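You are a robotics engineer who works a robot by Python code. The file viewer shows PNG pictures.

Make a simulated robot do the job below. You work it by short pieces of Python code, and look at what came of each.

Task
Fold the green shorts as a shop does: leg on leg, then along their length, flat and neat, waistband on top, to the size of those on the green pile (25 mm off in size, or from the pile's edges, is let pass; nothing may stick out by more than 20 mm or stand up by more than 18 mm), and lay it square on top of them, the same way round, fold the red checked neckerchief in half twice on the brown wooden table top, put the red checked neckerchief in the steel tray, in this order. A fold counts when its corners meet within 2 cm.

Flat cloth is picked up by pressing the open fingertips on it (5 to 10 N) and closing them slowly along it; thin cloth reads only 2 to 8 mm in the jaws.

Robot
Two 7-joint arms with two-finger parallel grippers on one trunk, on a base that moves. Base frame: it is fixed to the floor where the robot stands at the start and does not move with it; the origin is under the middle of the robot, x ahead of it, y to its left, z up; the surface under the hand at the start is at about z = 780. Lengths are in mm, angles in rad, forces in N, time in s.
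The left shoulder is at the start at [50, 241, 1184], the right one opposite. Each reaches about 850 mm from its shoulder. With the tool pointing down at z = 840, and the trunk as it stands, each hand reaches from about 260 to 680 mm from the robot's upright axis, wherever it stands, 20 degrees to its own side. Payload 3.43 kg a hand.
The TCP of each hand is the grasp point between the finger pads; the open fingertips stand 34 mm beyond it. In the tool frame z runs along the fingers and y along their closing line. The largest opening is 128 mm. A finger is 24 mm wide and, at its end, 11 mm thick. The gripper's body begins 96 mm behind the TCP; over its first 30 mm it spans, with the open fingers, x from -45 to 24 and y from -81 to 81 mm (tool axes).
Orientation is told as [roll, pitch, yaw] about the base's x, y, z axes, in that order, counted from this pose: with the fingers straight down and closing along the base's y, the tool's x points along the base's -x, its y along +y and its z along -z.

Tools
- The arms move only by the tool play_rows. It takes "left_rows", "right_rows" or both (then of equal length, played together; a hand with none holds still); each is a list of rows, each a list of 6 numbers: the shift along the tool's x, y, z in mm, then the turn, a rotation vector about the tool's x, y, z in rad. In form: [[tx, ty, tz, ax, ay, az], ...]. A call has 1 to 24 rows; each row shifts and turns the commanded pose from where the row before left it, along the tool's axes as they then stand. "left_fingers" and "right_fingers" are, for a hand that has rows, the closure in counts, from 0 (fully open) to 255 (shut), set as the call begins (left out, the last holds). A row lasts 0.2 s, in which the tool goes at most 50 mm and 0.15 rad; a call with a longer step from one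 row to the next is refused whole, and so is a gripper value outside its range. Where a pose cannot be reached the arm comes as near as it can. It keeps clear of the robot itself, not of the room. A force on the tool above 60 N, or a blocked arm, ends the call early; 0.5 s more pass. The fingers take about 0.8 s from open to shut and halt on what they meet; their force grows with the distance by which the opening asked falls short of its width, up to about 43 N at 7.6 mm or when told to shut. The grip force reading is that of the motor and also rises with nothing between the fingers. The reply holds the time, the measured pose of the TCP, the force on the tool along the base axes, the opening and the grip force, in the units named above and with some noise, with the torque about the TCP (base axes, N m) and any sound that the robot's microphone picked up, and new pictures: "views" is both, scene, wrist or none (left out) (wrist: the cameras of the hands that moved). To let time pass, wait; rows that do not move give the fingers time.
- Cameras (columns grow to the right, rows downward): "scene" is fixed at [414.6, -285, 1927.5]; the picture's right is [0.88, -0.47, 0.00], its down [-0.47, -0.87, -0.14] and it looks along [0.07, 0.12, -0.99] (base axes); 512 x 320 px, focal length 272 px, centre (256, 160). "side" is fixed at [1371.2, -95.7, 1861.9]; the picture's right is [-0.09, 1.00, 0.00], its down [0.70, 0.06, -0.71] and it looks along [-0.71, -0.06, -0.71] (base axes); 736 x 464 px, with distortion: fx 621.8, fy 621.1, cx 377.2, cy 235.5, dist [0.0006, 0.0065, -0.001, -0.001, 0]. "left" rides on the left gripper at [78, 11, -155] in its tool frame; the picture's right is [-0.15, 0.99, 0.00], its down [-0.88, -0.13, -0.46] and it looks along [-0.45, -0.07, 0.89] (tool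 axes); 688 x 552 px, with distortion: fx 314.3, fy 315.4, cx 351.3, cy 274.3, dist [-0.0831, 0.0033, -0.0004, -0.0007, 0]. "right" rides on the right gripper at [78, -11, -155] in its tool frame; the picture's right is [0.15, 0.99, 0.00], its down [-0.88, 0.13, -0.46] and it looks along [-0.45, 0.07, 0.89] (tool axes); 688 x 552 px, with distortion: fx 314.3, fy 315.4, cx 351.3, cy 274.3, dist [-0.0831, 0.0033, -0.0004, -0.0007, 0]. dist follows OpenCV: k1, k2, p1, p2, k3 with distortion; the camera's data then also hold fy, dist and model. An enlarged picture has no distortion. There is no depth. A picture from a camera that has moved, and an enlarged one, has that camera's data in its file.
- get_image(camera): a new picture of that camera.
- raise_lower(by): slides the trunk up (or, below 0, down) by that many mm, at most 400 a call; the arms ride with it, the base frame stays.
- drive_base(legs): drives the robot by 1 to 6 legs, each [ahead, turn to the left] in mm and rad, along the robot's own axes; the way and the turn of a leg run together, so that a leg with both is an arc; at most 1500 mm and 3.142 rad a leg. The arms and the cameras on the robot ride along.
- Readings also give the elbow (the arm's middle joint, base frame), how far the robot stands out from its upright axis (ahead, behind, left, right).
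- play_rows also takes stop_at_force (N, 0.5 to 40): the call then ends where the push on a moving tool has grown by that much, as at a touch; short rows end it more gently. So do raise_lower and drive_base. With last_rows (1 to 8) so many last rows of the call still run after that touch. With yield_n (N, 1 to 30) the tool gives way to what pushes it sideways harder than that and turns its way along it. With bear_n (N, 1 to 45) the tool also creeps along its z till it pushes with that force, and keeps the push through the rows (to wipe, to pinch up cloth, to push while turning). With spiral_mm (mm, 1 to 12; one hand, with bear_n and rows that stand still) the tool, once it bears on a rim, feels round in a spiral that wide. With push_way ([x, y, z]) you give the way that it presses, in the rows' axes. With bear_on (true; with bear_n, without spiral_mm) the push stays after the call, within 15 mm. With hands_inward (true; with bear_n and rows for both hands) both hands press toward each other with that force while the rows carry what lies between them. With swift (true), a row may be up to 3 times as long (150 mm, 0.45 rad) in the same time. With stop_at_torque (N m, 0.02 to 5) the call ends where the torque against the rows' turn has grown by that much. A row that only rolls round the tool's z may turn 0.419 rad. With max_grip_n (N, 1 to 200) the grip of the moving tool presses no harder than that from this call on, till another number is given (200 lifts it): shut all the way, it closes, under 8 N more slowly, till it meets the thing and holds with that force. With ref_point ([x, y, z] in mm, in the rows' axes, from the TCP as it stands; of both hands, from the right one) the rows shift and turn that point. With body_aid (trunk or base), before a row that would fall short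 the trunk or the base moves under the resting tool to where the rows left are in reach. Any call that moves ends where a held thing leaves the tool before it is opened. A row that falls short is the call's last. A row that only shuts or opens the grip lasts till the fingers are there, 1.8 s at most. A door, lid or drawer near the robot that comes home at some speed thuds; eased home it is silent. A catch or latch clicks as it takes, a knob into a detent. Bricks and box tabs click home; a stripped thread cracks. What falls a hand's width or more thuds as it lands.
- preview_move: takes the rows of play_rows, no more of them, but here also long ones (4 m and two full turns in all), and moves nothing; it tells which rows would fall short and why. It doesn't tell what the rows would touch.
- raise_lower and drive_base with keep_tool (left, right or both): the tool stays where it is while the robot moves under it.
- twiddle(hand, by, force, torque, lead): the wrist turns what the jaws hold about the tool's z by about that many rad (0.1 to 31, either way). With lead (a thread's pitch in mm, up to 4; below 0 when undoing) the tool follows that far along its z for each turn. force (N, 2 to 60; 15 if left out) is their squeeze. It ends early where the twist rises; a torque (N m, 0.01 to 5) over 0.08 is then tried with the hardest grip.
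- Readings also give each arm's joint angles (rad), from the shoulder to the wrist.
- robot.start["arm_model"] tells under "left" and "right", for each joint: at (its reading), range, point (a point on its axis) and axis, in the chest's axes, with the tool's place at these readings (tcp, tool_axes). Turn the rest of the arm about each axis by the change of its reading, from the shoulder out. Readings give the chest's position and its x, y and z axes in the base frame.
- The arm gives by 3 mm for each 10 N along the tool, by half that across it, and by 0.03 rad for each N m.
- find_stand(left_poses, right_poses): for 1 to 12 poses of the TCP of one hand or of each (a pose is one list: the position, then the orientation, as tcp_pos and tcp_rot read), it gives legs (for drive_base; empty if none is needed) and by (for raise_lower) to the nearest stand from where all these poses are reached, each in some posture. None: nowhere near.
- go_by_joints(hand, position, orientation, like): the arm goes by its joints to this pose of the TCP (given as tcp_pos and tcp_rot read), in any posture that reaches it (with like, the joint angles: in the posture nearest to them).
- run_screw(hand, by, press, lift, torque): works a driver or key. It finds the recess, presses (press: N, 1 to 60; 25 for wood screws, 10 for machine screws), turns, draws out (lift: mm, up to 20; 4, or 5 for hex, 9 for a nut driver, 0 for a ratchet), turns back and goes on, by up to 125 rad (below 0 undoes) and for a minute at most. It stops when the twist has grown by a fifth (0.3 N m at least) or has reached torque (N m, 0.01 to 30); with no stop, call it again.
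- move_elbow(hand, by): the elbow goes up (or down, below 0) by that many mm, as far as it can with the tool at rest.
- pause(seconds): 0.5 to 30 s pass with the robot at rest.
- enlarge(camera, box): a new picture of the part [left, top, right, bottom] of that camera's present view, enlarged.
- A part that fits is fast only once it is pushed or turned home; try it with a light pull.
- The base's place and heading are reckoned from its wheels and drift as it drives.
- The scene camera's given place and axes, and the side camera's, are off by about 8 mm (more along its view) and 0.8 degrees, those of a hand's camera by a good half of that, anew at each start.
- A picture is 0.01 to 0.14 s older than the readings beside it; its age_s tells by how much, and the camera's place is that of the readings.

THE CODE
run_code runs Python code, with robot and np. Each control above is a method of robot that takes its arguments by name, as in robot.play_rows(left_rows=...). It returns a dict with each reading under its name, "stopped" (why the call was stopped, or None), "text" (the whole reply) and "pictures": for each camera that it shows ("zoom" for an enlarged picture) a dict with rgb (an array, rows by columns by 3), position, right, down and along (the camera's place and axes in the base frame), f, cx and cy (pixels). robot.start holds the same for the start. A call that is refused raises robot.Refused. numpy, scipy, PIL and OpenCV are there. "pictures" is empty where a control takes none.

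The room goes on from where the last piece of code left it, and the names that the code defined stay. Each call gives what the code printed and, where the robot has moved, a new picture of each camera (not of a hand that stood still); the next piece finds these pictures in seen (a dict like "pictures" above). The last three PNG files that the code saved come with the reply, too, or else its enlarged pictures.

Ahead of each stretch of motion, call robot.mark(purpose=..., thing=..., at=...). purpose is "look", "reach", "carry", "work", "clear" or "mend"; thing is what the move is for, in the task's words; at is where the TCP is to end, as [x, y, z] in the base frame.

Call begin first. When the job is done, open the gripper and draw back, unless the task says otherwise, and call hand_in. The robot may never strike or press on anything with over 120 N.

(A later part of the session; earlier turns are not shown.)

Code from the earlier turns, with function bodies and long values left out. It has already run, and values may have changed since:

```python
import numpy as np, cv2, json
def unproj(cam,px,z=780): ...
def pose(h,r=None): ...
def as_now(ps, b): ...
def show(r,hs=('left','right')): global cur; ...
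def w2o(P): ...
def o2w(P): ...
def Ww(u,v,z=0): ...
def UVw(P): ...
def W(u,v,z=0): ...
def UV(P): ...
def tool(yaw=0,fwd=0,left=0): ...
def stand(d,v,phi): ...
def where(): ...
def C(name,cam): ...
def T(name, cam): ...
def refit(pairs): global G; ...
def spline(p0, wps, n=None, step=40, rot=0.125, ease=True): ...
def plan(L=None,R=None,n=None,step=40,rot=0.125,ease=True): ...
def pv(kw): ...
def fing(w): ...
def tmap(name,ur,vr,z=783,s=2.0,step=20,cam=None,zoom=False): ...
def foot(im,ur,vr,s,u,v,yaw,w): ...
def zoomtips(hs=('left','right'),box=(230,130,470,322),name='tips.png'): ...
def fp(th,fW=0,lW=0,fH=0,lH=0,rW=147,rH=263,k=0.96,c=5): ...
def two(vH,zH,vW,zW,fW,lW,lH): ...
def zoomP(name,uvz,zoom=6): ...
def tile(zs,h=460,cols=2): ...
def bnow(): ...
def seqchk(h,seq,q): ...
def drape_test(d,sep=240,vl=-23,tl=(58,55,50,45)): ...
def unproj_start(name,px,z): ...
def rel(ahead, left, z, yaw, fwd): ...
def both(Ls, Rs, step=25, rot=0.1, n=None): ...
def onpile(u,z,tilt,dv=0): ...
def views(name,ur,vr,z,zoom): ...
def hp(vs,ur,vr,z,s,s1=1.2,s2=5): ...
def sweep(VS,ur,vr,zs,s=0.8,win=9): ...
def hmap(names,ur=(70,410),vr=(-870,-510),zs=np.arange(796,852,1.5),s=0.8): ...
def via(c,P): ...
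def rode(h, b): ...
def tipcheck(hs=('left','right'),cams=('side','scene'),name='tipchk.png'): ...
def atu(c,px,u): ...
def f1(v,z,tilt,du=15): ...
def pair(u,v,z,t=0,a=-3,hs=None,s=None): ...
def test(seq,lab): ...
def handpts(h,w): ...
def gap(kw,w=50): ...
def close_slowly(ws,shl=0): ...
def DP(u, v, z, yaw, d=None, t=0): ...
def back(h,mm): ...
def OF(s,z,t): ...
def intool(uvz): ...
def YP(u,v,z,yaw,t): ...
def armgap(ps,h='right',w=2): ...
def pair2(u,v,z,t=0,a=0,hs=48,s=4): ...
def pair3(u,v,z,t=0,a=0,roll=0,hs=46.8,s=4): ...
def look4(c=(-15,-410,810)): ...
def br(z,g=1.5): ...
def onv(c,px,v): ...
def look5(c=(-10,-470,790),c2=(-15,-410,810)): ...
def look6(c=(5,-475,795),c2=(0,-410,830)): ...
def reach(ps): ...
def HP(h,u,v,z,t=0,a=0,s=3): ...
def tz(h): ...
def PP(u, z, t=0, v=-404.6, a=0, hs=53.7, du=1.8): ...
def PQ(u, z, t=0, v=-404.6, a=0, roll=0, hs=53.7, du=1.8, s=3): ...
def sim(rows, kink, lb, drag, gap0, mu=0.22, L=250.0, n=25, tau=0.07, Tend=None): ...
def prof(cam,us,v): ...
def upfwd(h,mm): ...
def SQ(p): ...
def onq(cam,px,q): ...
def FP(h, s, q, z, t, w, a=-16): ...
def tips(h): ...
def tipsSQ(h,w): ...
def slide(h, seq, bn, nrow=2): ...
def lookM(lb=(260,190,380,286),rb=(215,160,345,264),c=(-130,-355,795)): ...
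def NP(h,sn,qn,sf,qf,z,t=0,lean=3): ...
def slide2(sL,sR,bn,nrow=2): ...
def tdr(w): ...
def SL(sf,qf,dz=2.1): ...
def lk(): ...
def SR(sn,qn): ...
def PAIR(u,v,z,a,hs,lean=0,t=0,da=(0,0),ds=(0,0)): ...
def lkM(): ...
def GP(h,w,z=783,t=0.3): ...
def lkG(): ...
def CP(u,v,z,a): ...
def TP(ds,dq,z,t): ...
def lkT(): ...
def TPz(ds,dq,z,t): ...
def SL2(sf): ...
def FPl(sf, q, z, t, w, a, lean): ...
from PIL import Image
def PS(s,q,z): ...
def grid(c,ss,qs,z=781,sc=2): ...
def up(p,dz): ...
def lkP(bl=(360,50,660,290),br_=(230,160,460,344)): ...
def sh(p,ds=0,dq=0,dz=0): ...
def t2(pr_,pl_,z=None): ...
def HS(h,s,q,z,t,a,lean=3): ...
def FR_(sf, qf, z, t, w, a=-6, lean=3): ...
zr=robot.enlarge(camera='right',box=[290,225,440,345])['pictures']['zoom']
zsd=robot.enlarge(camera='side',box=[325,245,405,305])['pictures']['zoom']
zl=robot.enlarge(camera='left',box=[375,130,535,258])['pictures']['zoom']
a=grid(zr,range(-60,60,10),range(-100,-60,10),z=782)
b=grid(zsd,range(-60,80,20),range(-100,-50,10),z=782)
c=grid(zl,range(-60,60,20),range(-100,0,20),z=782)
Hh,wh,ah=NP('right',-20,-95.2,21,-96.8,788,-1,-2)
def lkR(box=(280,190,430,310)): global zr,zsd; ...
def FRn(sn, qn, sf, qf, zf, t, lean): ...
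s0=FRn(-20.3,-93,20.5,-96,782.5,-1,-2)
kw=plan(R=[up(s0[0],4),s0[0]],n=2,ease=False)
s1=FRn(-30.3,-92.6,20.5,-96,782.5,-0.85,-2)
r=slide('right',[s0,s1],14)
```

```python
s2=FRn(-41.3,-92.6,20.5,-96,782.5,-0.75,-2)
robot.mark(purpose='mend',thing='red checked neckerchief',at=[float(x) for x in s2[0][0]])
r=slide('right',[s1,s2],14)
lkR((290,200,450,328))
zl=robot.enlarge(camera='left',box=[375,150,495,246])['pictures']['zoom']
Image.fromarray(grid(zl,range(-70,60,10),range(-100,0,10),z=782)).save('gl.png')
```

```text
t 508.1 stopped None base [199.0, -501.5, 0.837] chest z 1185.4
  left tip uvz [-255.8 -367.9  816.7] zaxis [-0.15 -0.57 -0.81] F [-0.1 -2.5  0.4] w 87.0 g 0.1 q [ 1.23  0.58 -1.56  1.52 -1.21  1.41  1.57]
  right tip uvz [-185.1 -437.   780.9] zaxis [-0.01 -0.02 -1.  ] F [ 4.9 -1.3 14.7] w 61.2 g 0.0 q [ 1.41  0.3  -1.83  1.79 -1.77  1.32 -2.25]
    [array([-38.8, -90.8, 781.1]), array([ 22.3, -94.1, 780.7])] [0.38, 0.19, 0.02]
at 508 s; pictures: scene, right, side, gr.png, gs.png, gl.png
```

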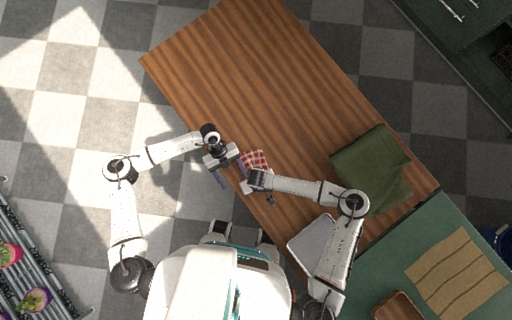

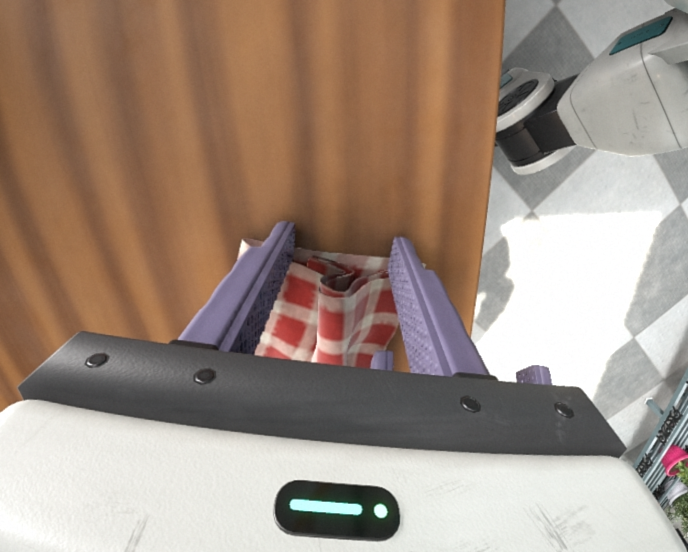

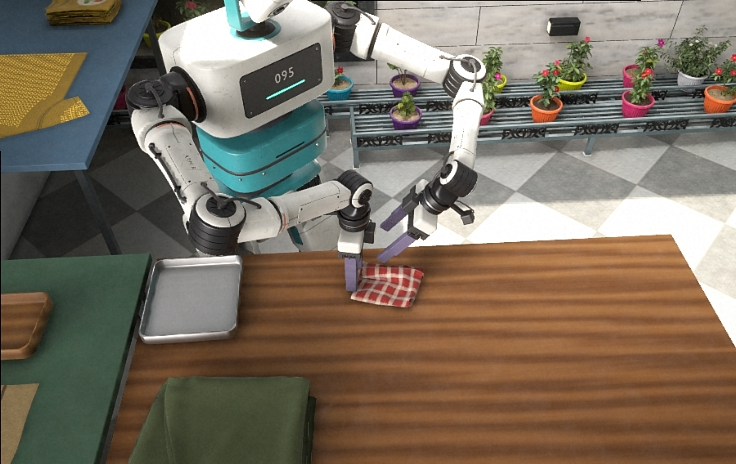

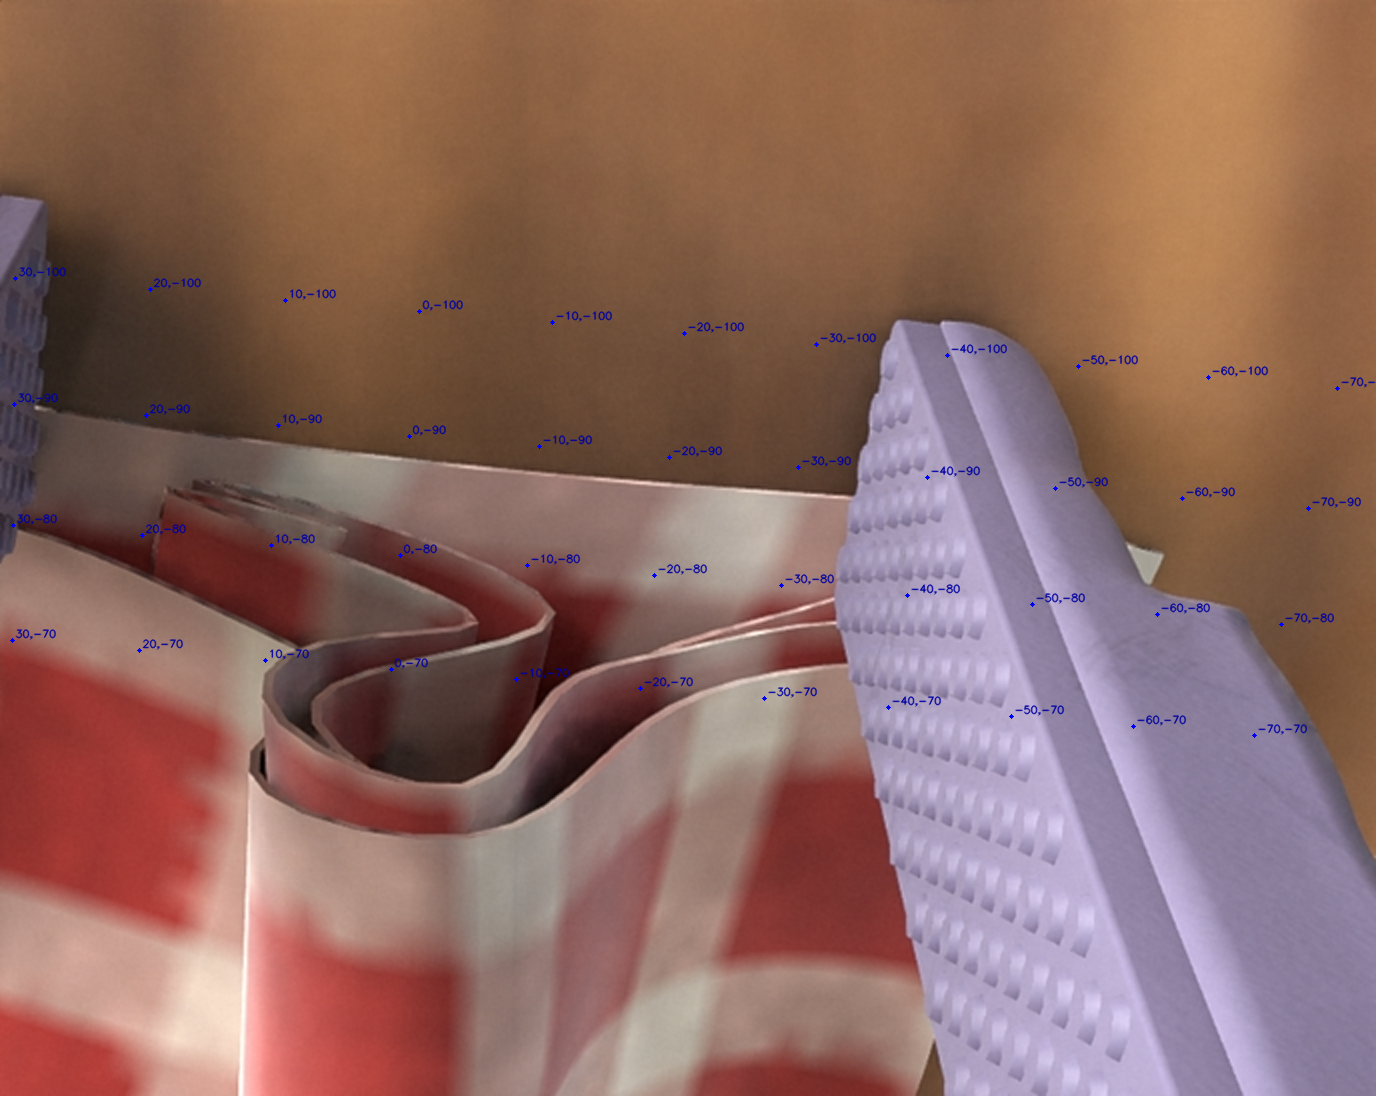

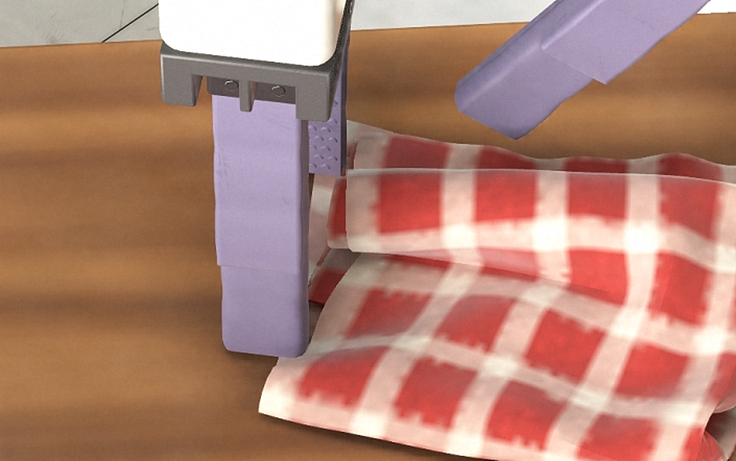

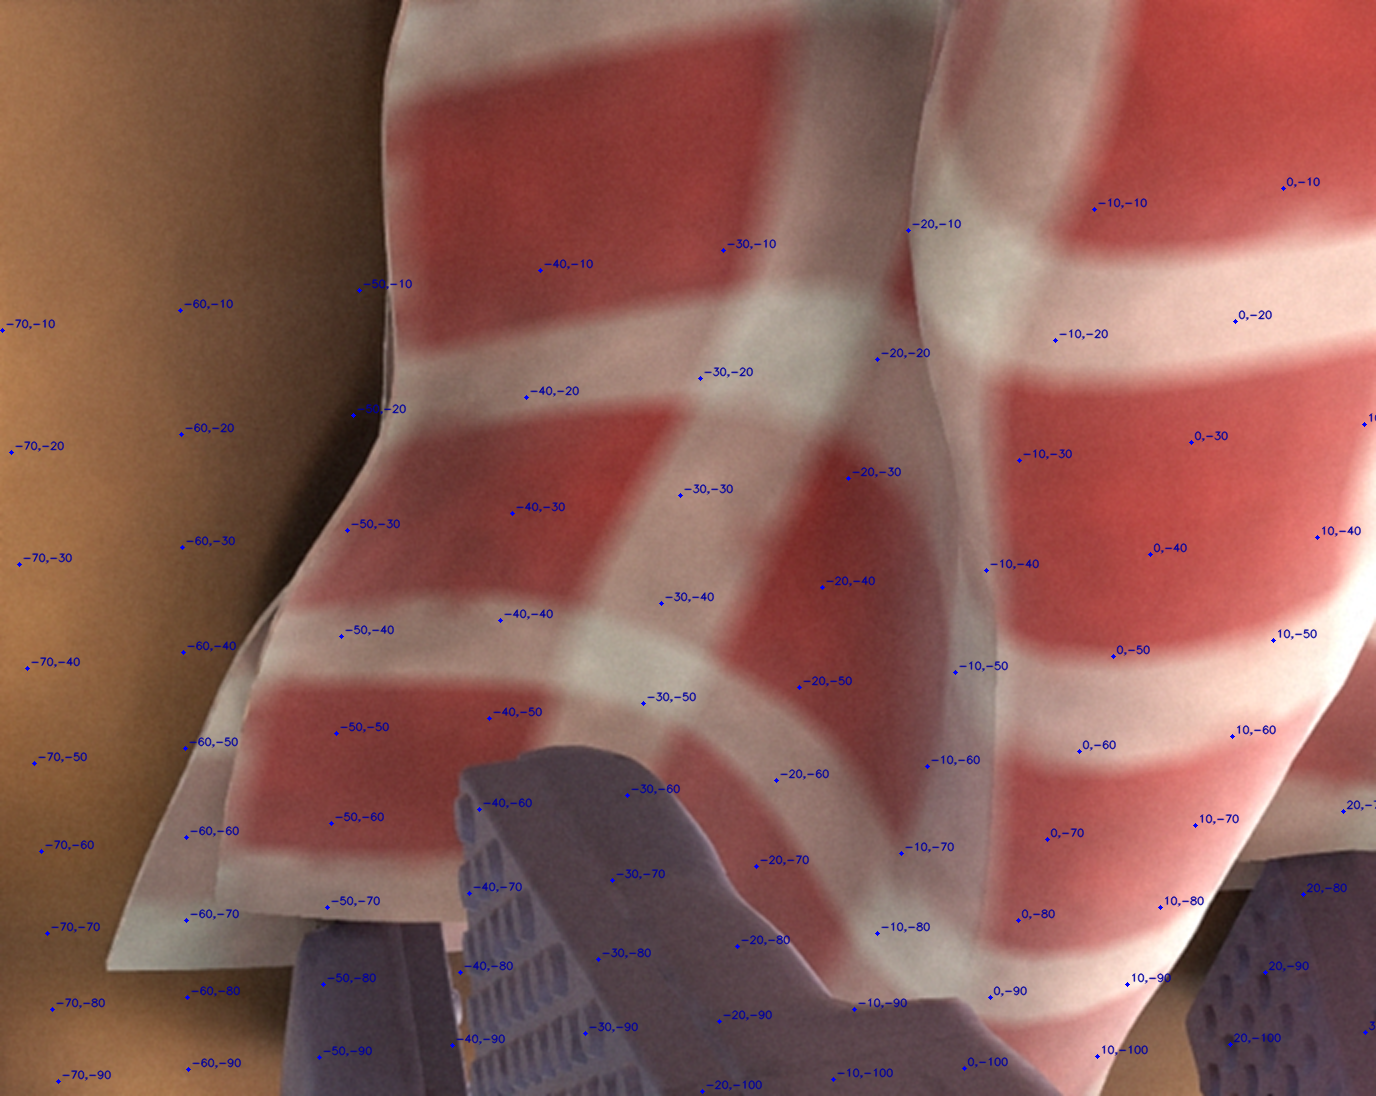

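```python
s3=FRn(-52,-92.6,20.5,-96,782.5,-0.65,-2)
robot.mark(purpose='mend',thing='red checked neckerchief',at=[float(x) for x in s3[0][0]])
r=slide('right',[s2,s3],14)
lkR((280,200,440,328))
zl=robot.enlarge(camera='left',box=[360,40,660,280])['pictures']['zoom']
Image.fromarray(grid(zl,range(-80,100,20),range(-100,80,20),z=782)).save('gl.png')
```

```text
t 509.0 stopped None base [199.0, -501.5, 0.837] chest z 1185.4
  left tip uvz [-255.8 -368.   816.8] zaxis [-0.15 -0.57 -0.81] F [-0.1 -2.4  0.6] w 87.0 g 0.0 q [ 1.23  0.58 -1.56  1.52 -1.21  1.41  1.57]
  right tip uvz [-190.5 -436.3  780.8] zaxis [-0.01 -0.02 -1.  ] F [ 5.9 -1.4 13.2] w 73.0 g 0.0 q [ 1.41  0.29 -1.83  1.8  -1.78  1.32 -2.24]
    [array([-50.1, -90.7, 781.1]), array([ 22.8, -94.4, 780.6])] [0.46, 0.56, -0.04]
at 509 s; pictures: scene, right, side, gr.png, gs.png, gl.png
```

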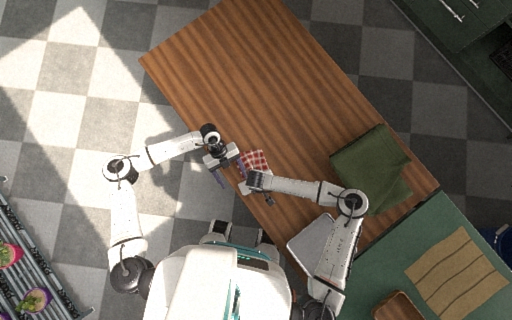

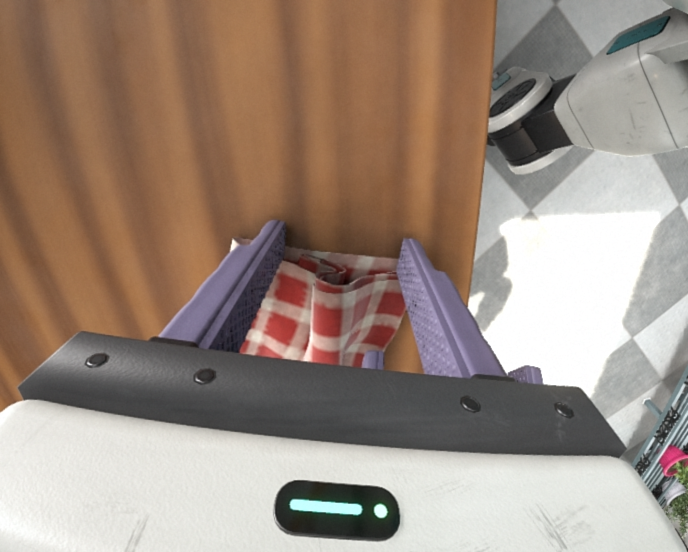

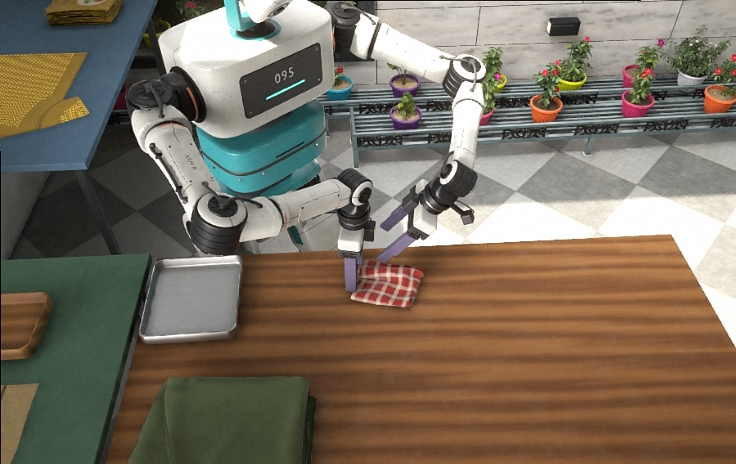

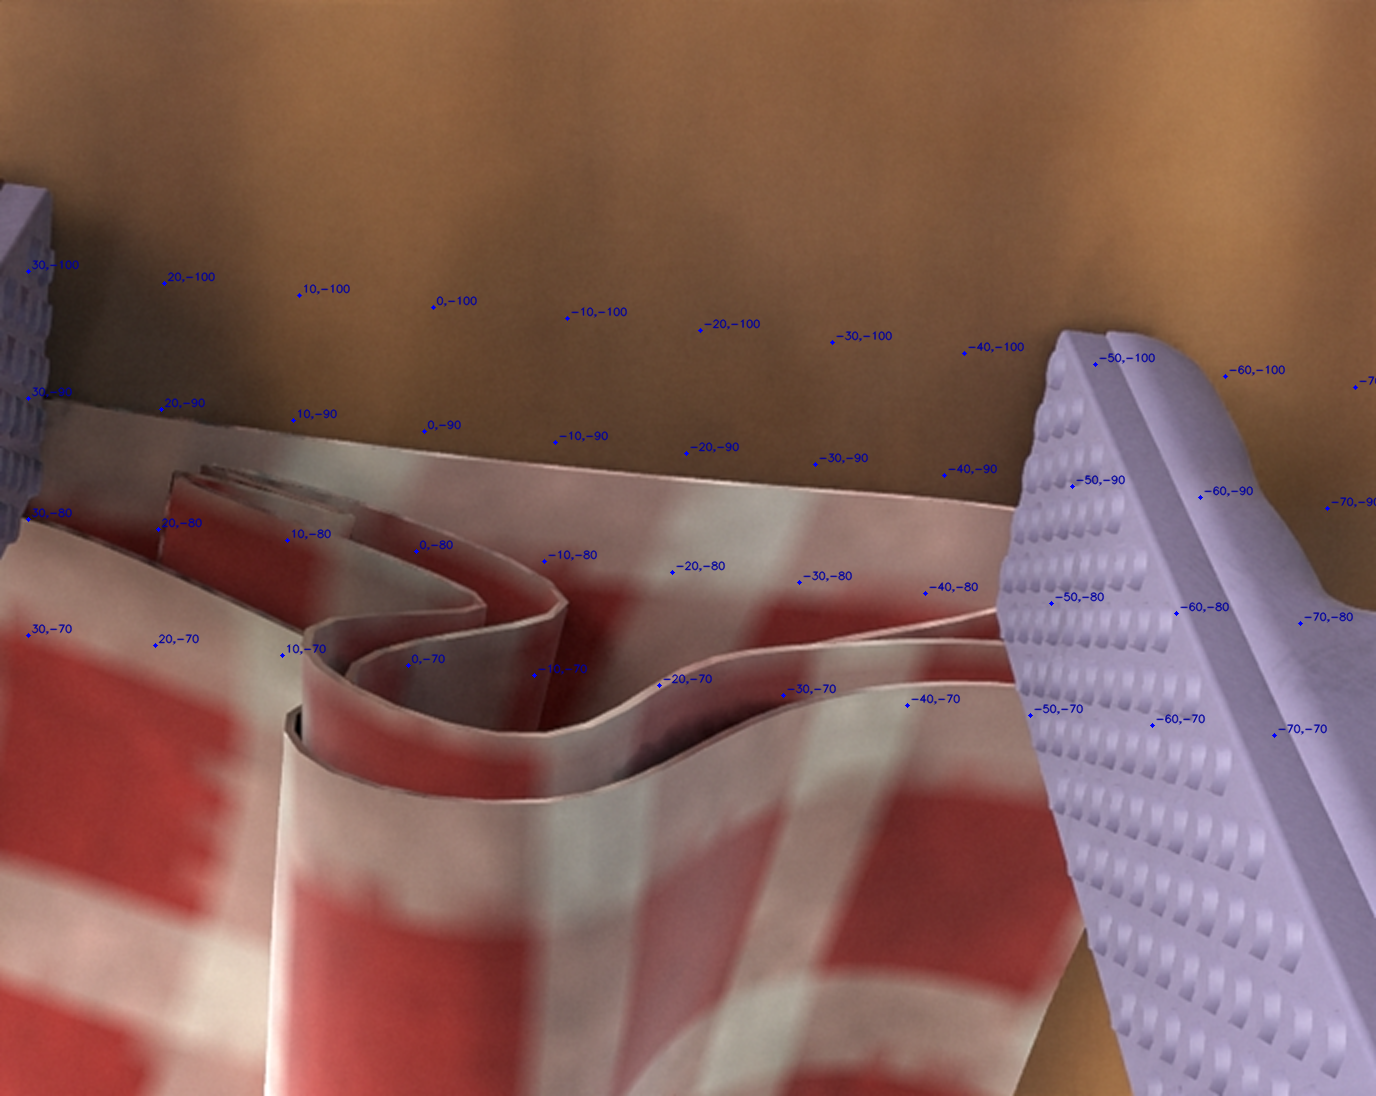

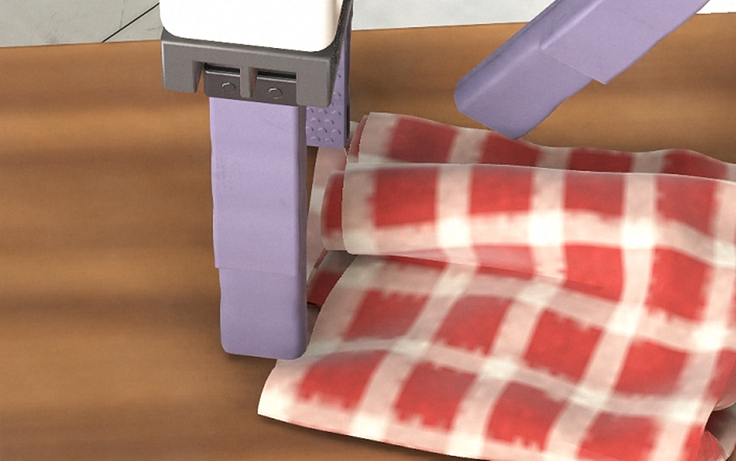

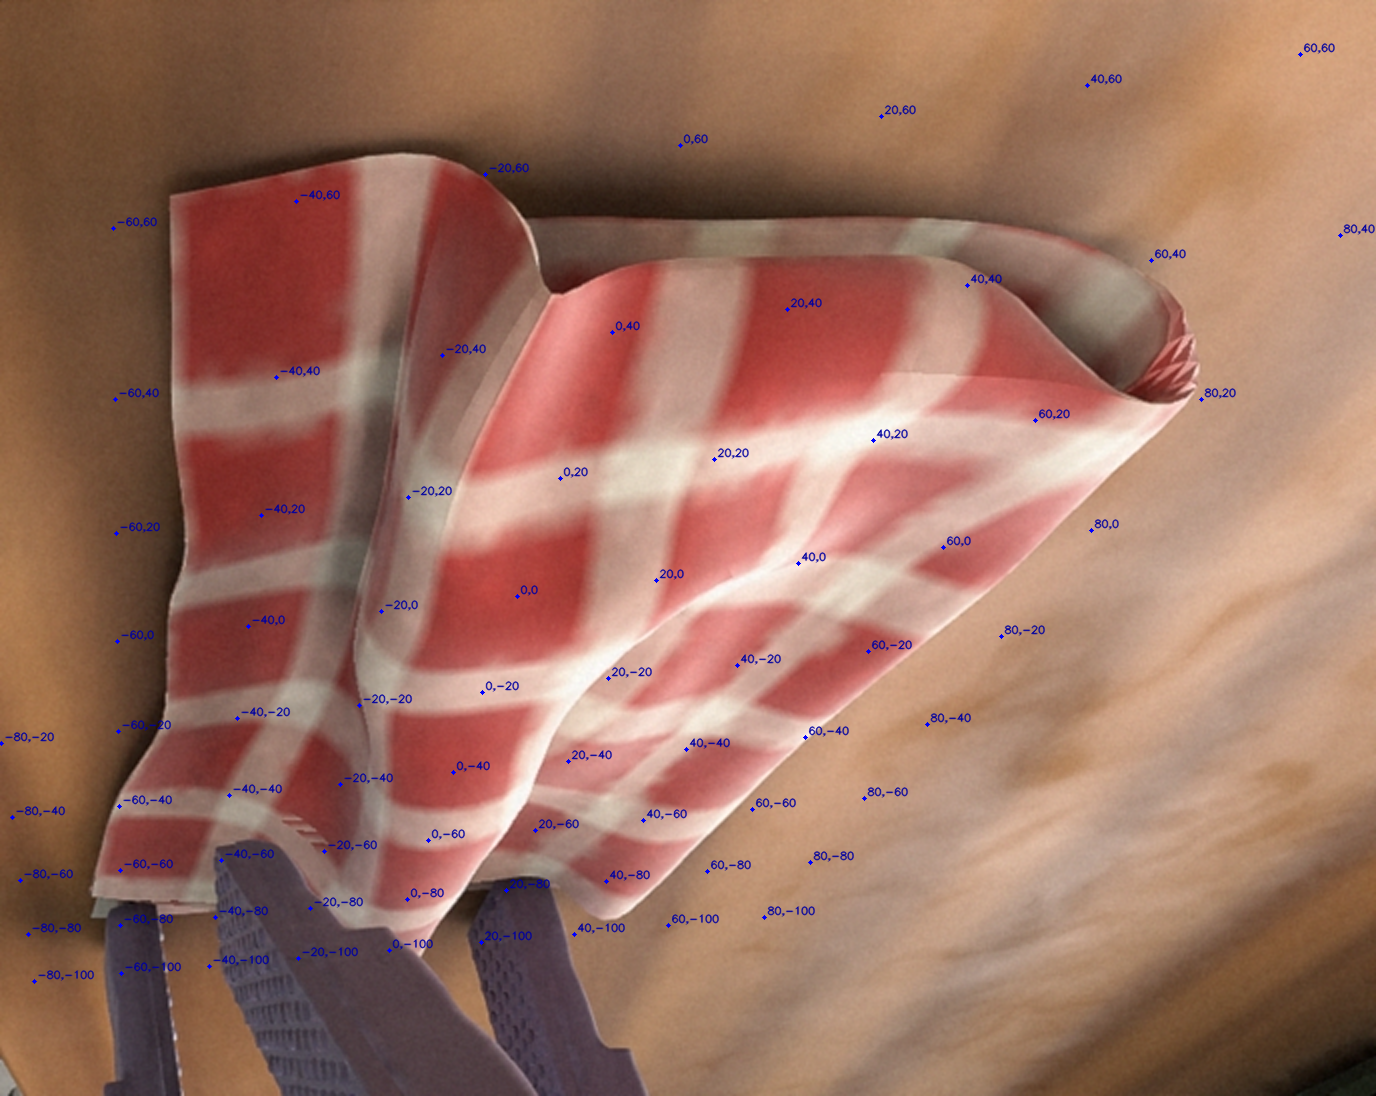

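```python
g0=NP('right',-48,-78,6.5,-89.5,790,1.8,-2)
L0=NP('left',-35,38,52,36,830,0,3)
robot.mark(purpose='mend',thing='red checked neckerchief',at=[float(x) for x in g0[0][0]])
r=robot.play_rows(**plan(L=[sh(pose('left'),0,8,18)],R=[up(pose('right'),19)],n=3)); show(r)
kw=plan(L=[FPl(5,10,838,-1,87,-9,18),L0[0]],R=[up(g0[0],4),g0[0]],n=7); print(gap(kw,70)); assert pv(kw)
r=robot.play_rows(**kw,right_fingers=fing(g0[1])); show(r)
print(tipsSQ('right',r['right_width']),tipsSQ('left',87))
lkR((280,200,440,328))
zl=robot.enlarge(camera='left',box=[230,170,480,370])['pictures']['zoom']
Image.fromarray(grid(zl,range(-80,100,20),range(-100,80,20),z=782)).save('gl.png')
```

```text
t 509.9 stopped None base [199.0, -501.5, 0.837] chest z 1185.3
  left tip uvz [-254.1 -359.5  834.6] zaxis [-0.15 -0.57 -0.81] F [ 0.5 -3.3  2.2] w 87.0 g 0.1 q [ 1.26  0.59 -1.54  1.52 -1.19  1.44  1.57]
  right tip uvz [-192.9 -437.8  793.9] zaxis [-0.02 -0.03 -1.  ] F [ 2.2 -0.4 -0.8] w 73.2 g 0.0 q [ 1.43  0.29 -1.81  1.82 -1.74  1.34 -2.24]
[47. 45. 39. 34. 31. 29. 29.]
preview 7 rows 17.6 0.097 every row is in reach
t 511.7 stopped None base [199.0, -501.5, 0.837] chest z 1185.4
  left tip uvz [-148.2 -312.7  829.9] zaxis [-0.01 -0.05 -1.  ] F [-1.7 -0.8  0.1] w 87.0 g 0.0 q [ 1.46  0.3  -1.68  1.44 -1.61  1.4   1.82]
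  right tip uvz [-195.7 -426.6  790.8] zaxis [ 0.02 -0.05 -1.  ] F [2.2 0.1 0.6] w 55.2 g 0.1 q [ 1.42  0.22 -1.81  1.76 -1.76  1.38 -2.07]
[array([-47.3, -78.3, 789.9]), array([  6.7, -89.3, 791.8])] [array([-34.8,  37.2, 830. ]), array([ 52.2,  35. , 829.9])]
at 512 s; pictures: scene, right, left, side, gr.png, gs.png, gl.png
```

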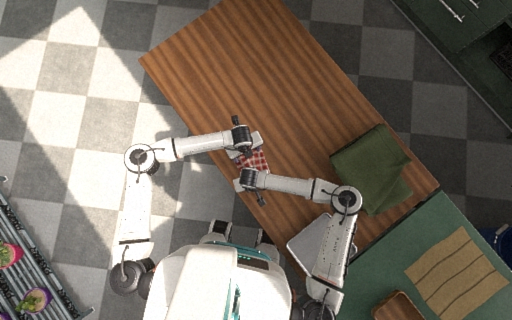

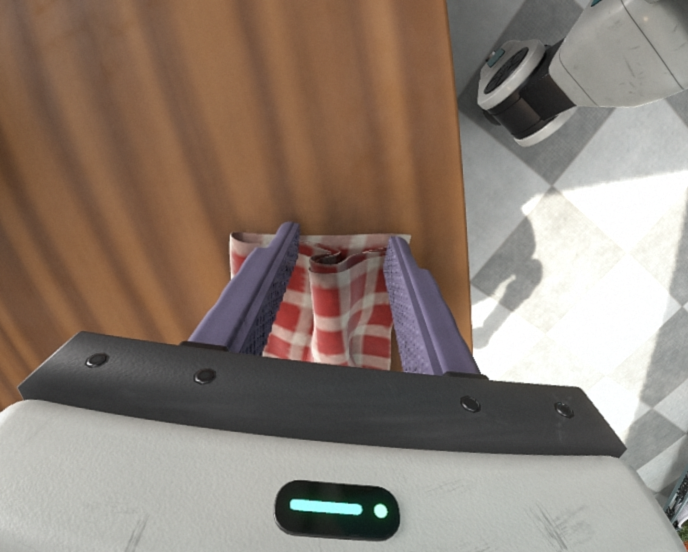

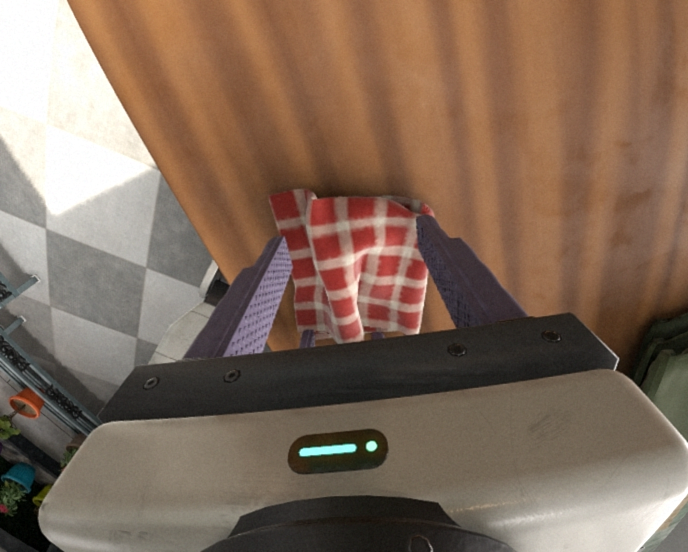

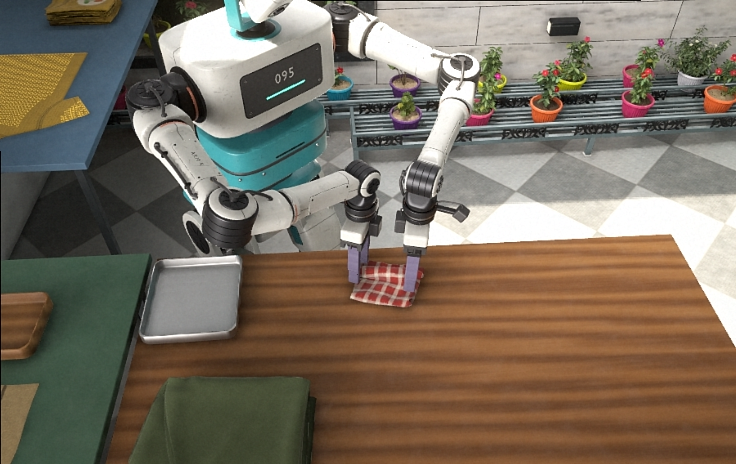

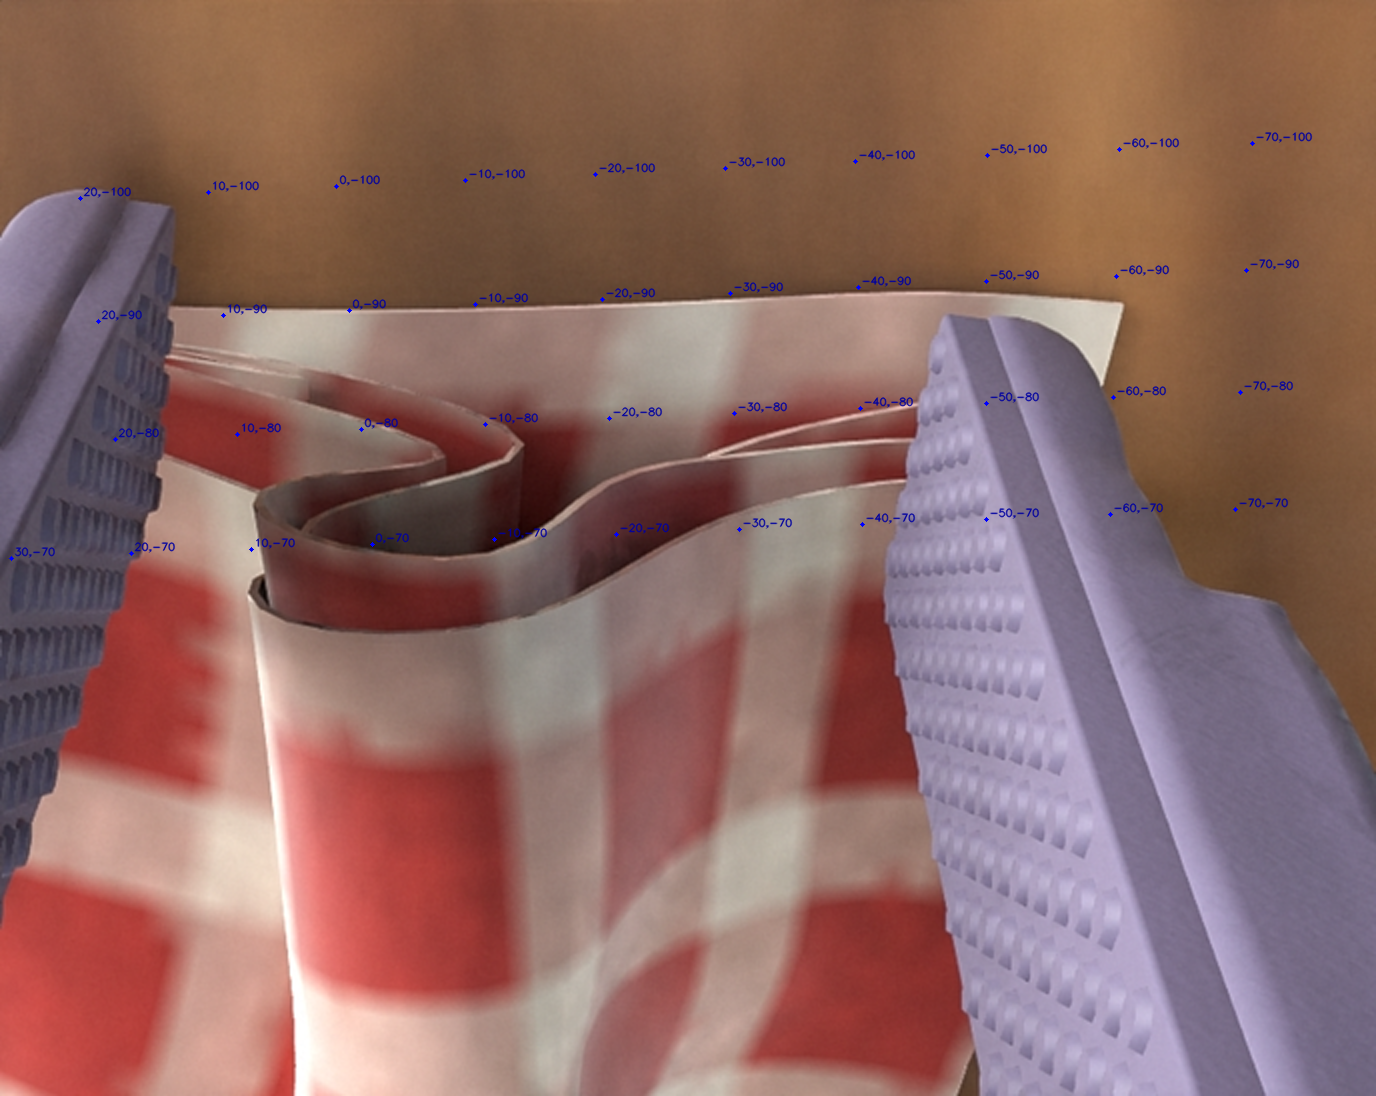

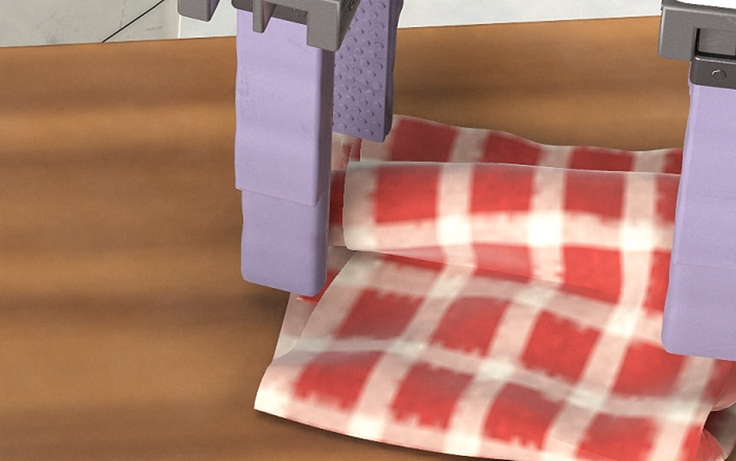

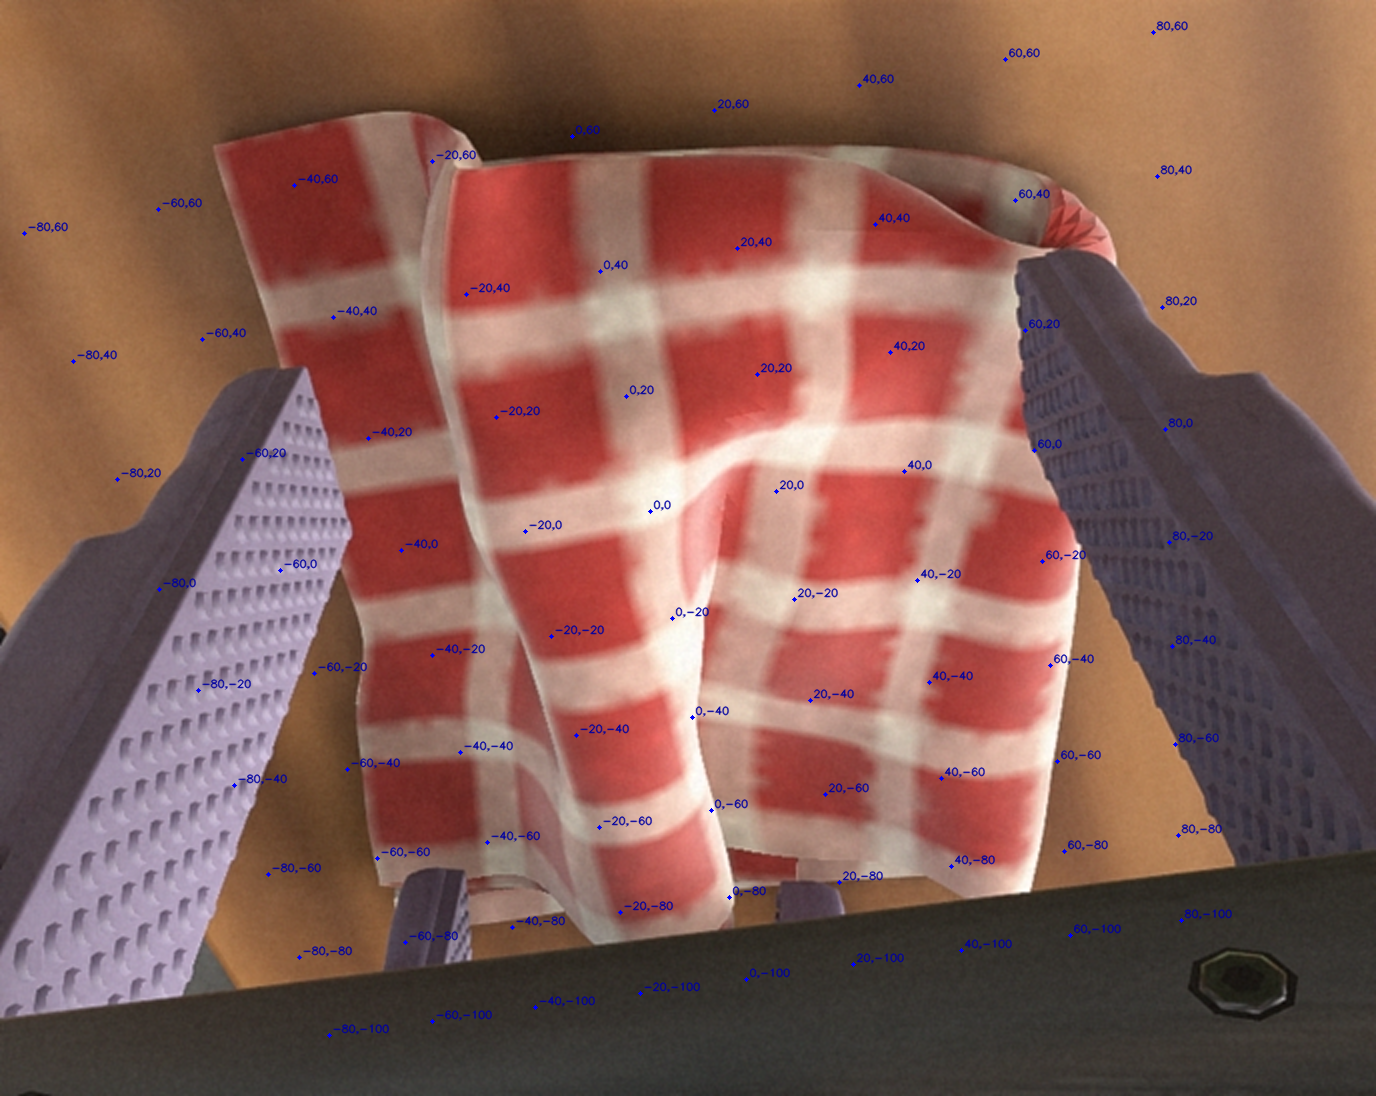

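```python
g1=NP('right',-48,-78,3,-89.8,784,2.0,-2)
robot.mark(purpose='mend',thing='red checked neckerchief',at=[float(x) for x in g1[0][0]])
kw=plan(R=[up(g1[0],4),g1[0]],n=2,ease=False); kw['right_rows']+=[[0]*6]*2
r=robot.play_rows(**kw,bear_n=15,right_fingers=fing(g1[1])); show(r); print(tipsSQ('right',r['right_width']))
g2=NP('right',-48,-78,14,-90.5,784,1.6,-2)
r=slide('right',[g1,g2],15)
def lkRL(box=(270,200,430,328),bl=(270,270,450,360)):
    lkR(box)
    global zl
    zl=robot.enlarge(camera='left',box=list(bl))['pictures']['zoom']
    Image.fromarray(grid(zl,range(-80,120,20),range(-100,80,20),z=782)).save('gl.png')
lkRL()
```

```text
t 512.7 stopped None base [199.0, -501.5, 0.837] chest z 1185.5
  left tip uvz [-148.8 -312.9  829.7] zaxis [-0.01 -0.05 -1.  ] F [-1.9 -1.  -0.3] w 87.0 g 0.0 q [ 1.46  0.3  -1.68  1.44 -1.61  1.4   1.82]
  right tip uvz [-198.7 -425.8  782.8] zaxis [ 0.01 -0.04 -1.  ] F [ 4.4 -4.2 15.9] w 52.0 g 0.0 q [ 1.4   0.22 -1.82  1.75 -1.77  1.36 -2.05]
[array([-48.8, -77.6, 782.3]), array([  1.9, -89.4, 783.4])]
t 513.7 stopped None base [199.0, -501.5, 0.839] chest z 1185.4
  left tip uvz [-148.6 -312.5  830.1] zaxis [-0.01 -0.05 -1.  ] F [-1.8 -1.6 -0.3] w 87.0 g 0.0 q [ 1.46  0.3  -1.68  1.44 -1.61  1.4   1.82]
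  right tip uvz [-194.7 -426.2  782.6] zaxis [-0.   -0.03 -1.  ] F [-0.4 -2.9 12. ] w 63.0 g 0.6 q [ 1.4   0.24 -1.82  1.76 -1.77  1.35 -2.09]
    [array([-50.3, -76.9, 782.3]), array([ 11.4, -89.5, 782.9])] [0.43, 0.39, 0.1]
at 514 s; pictures: scene, right, side, gr.png, gs.png, gl.png
```

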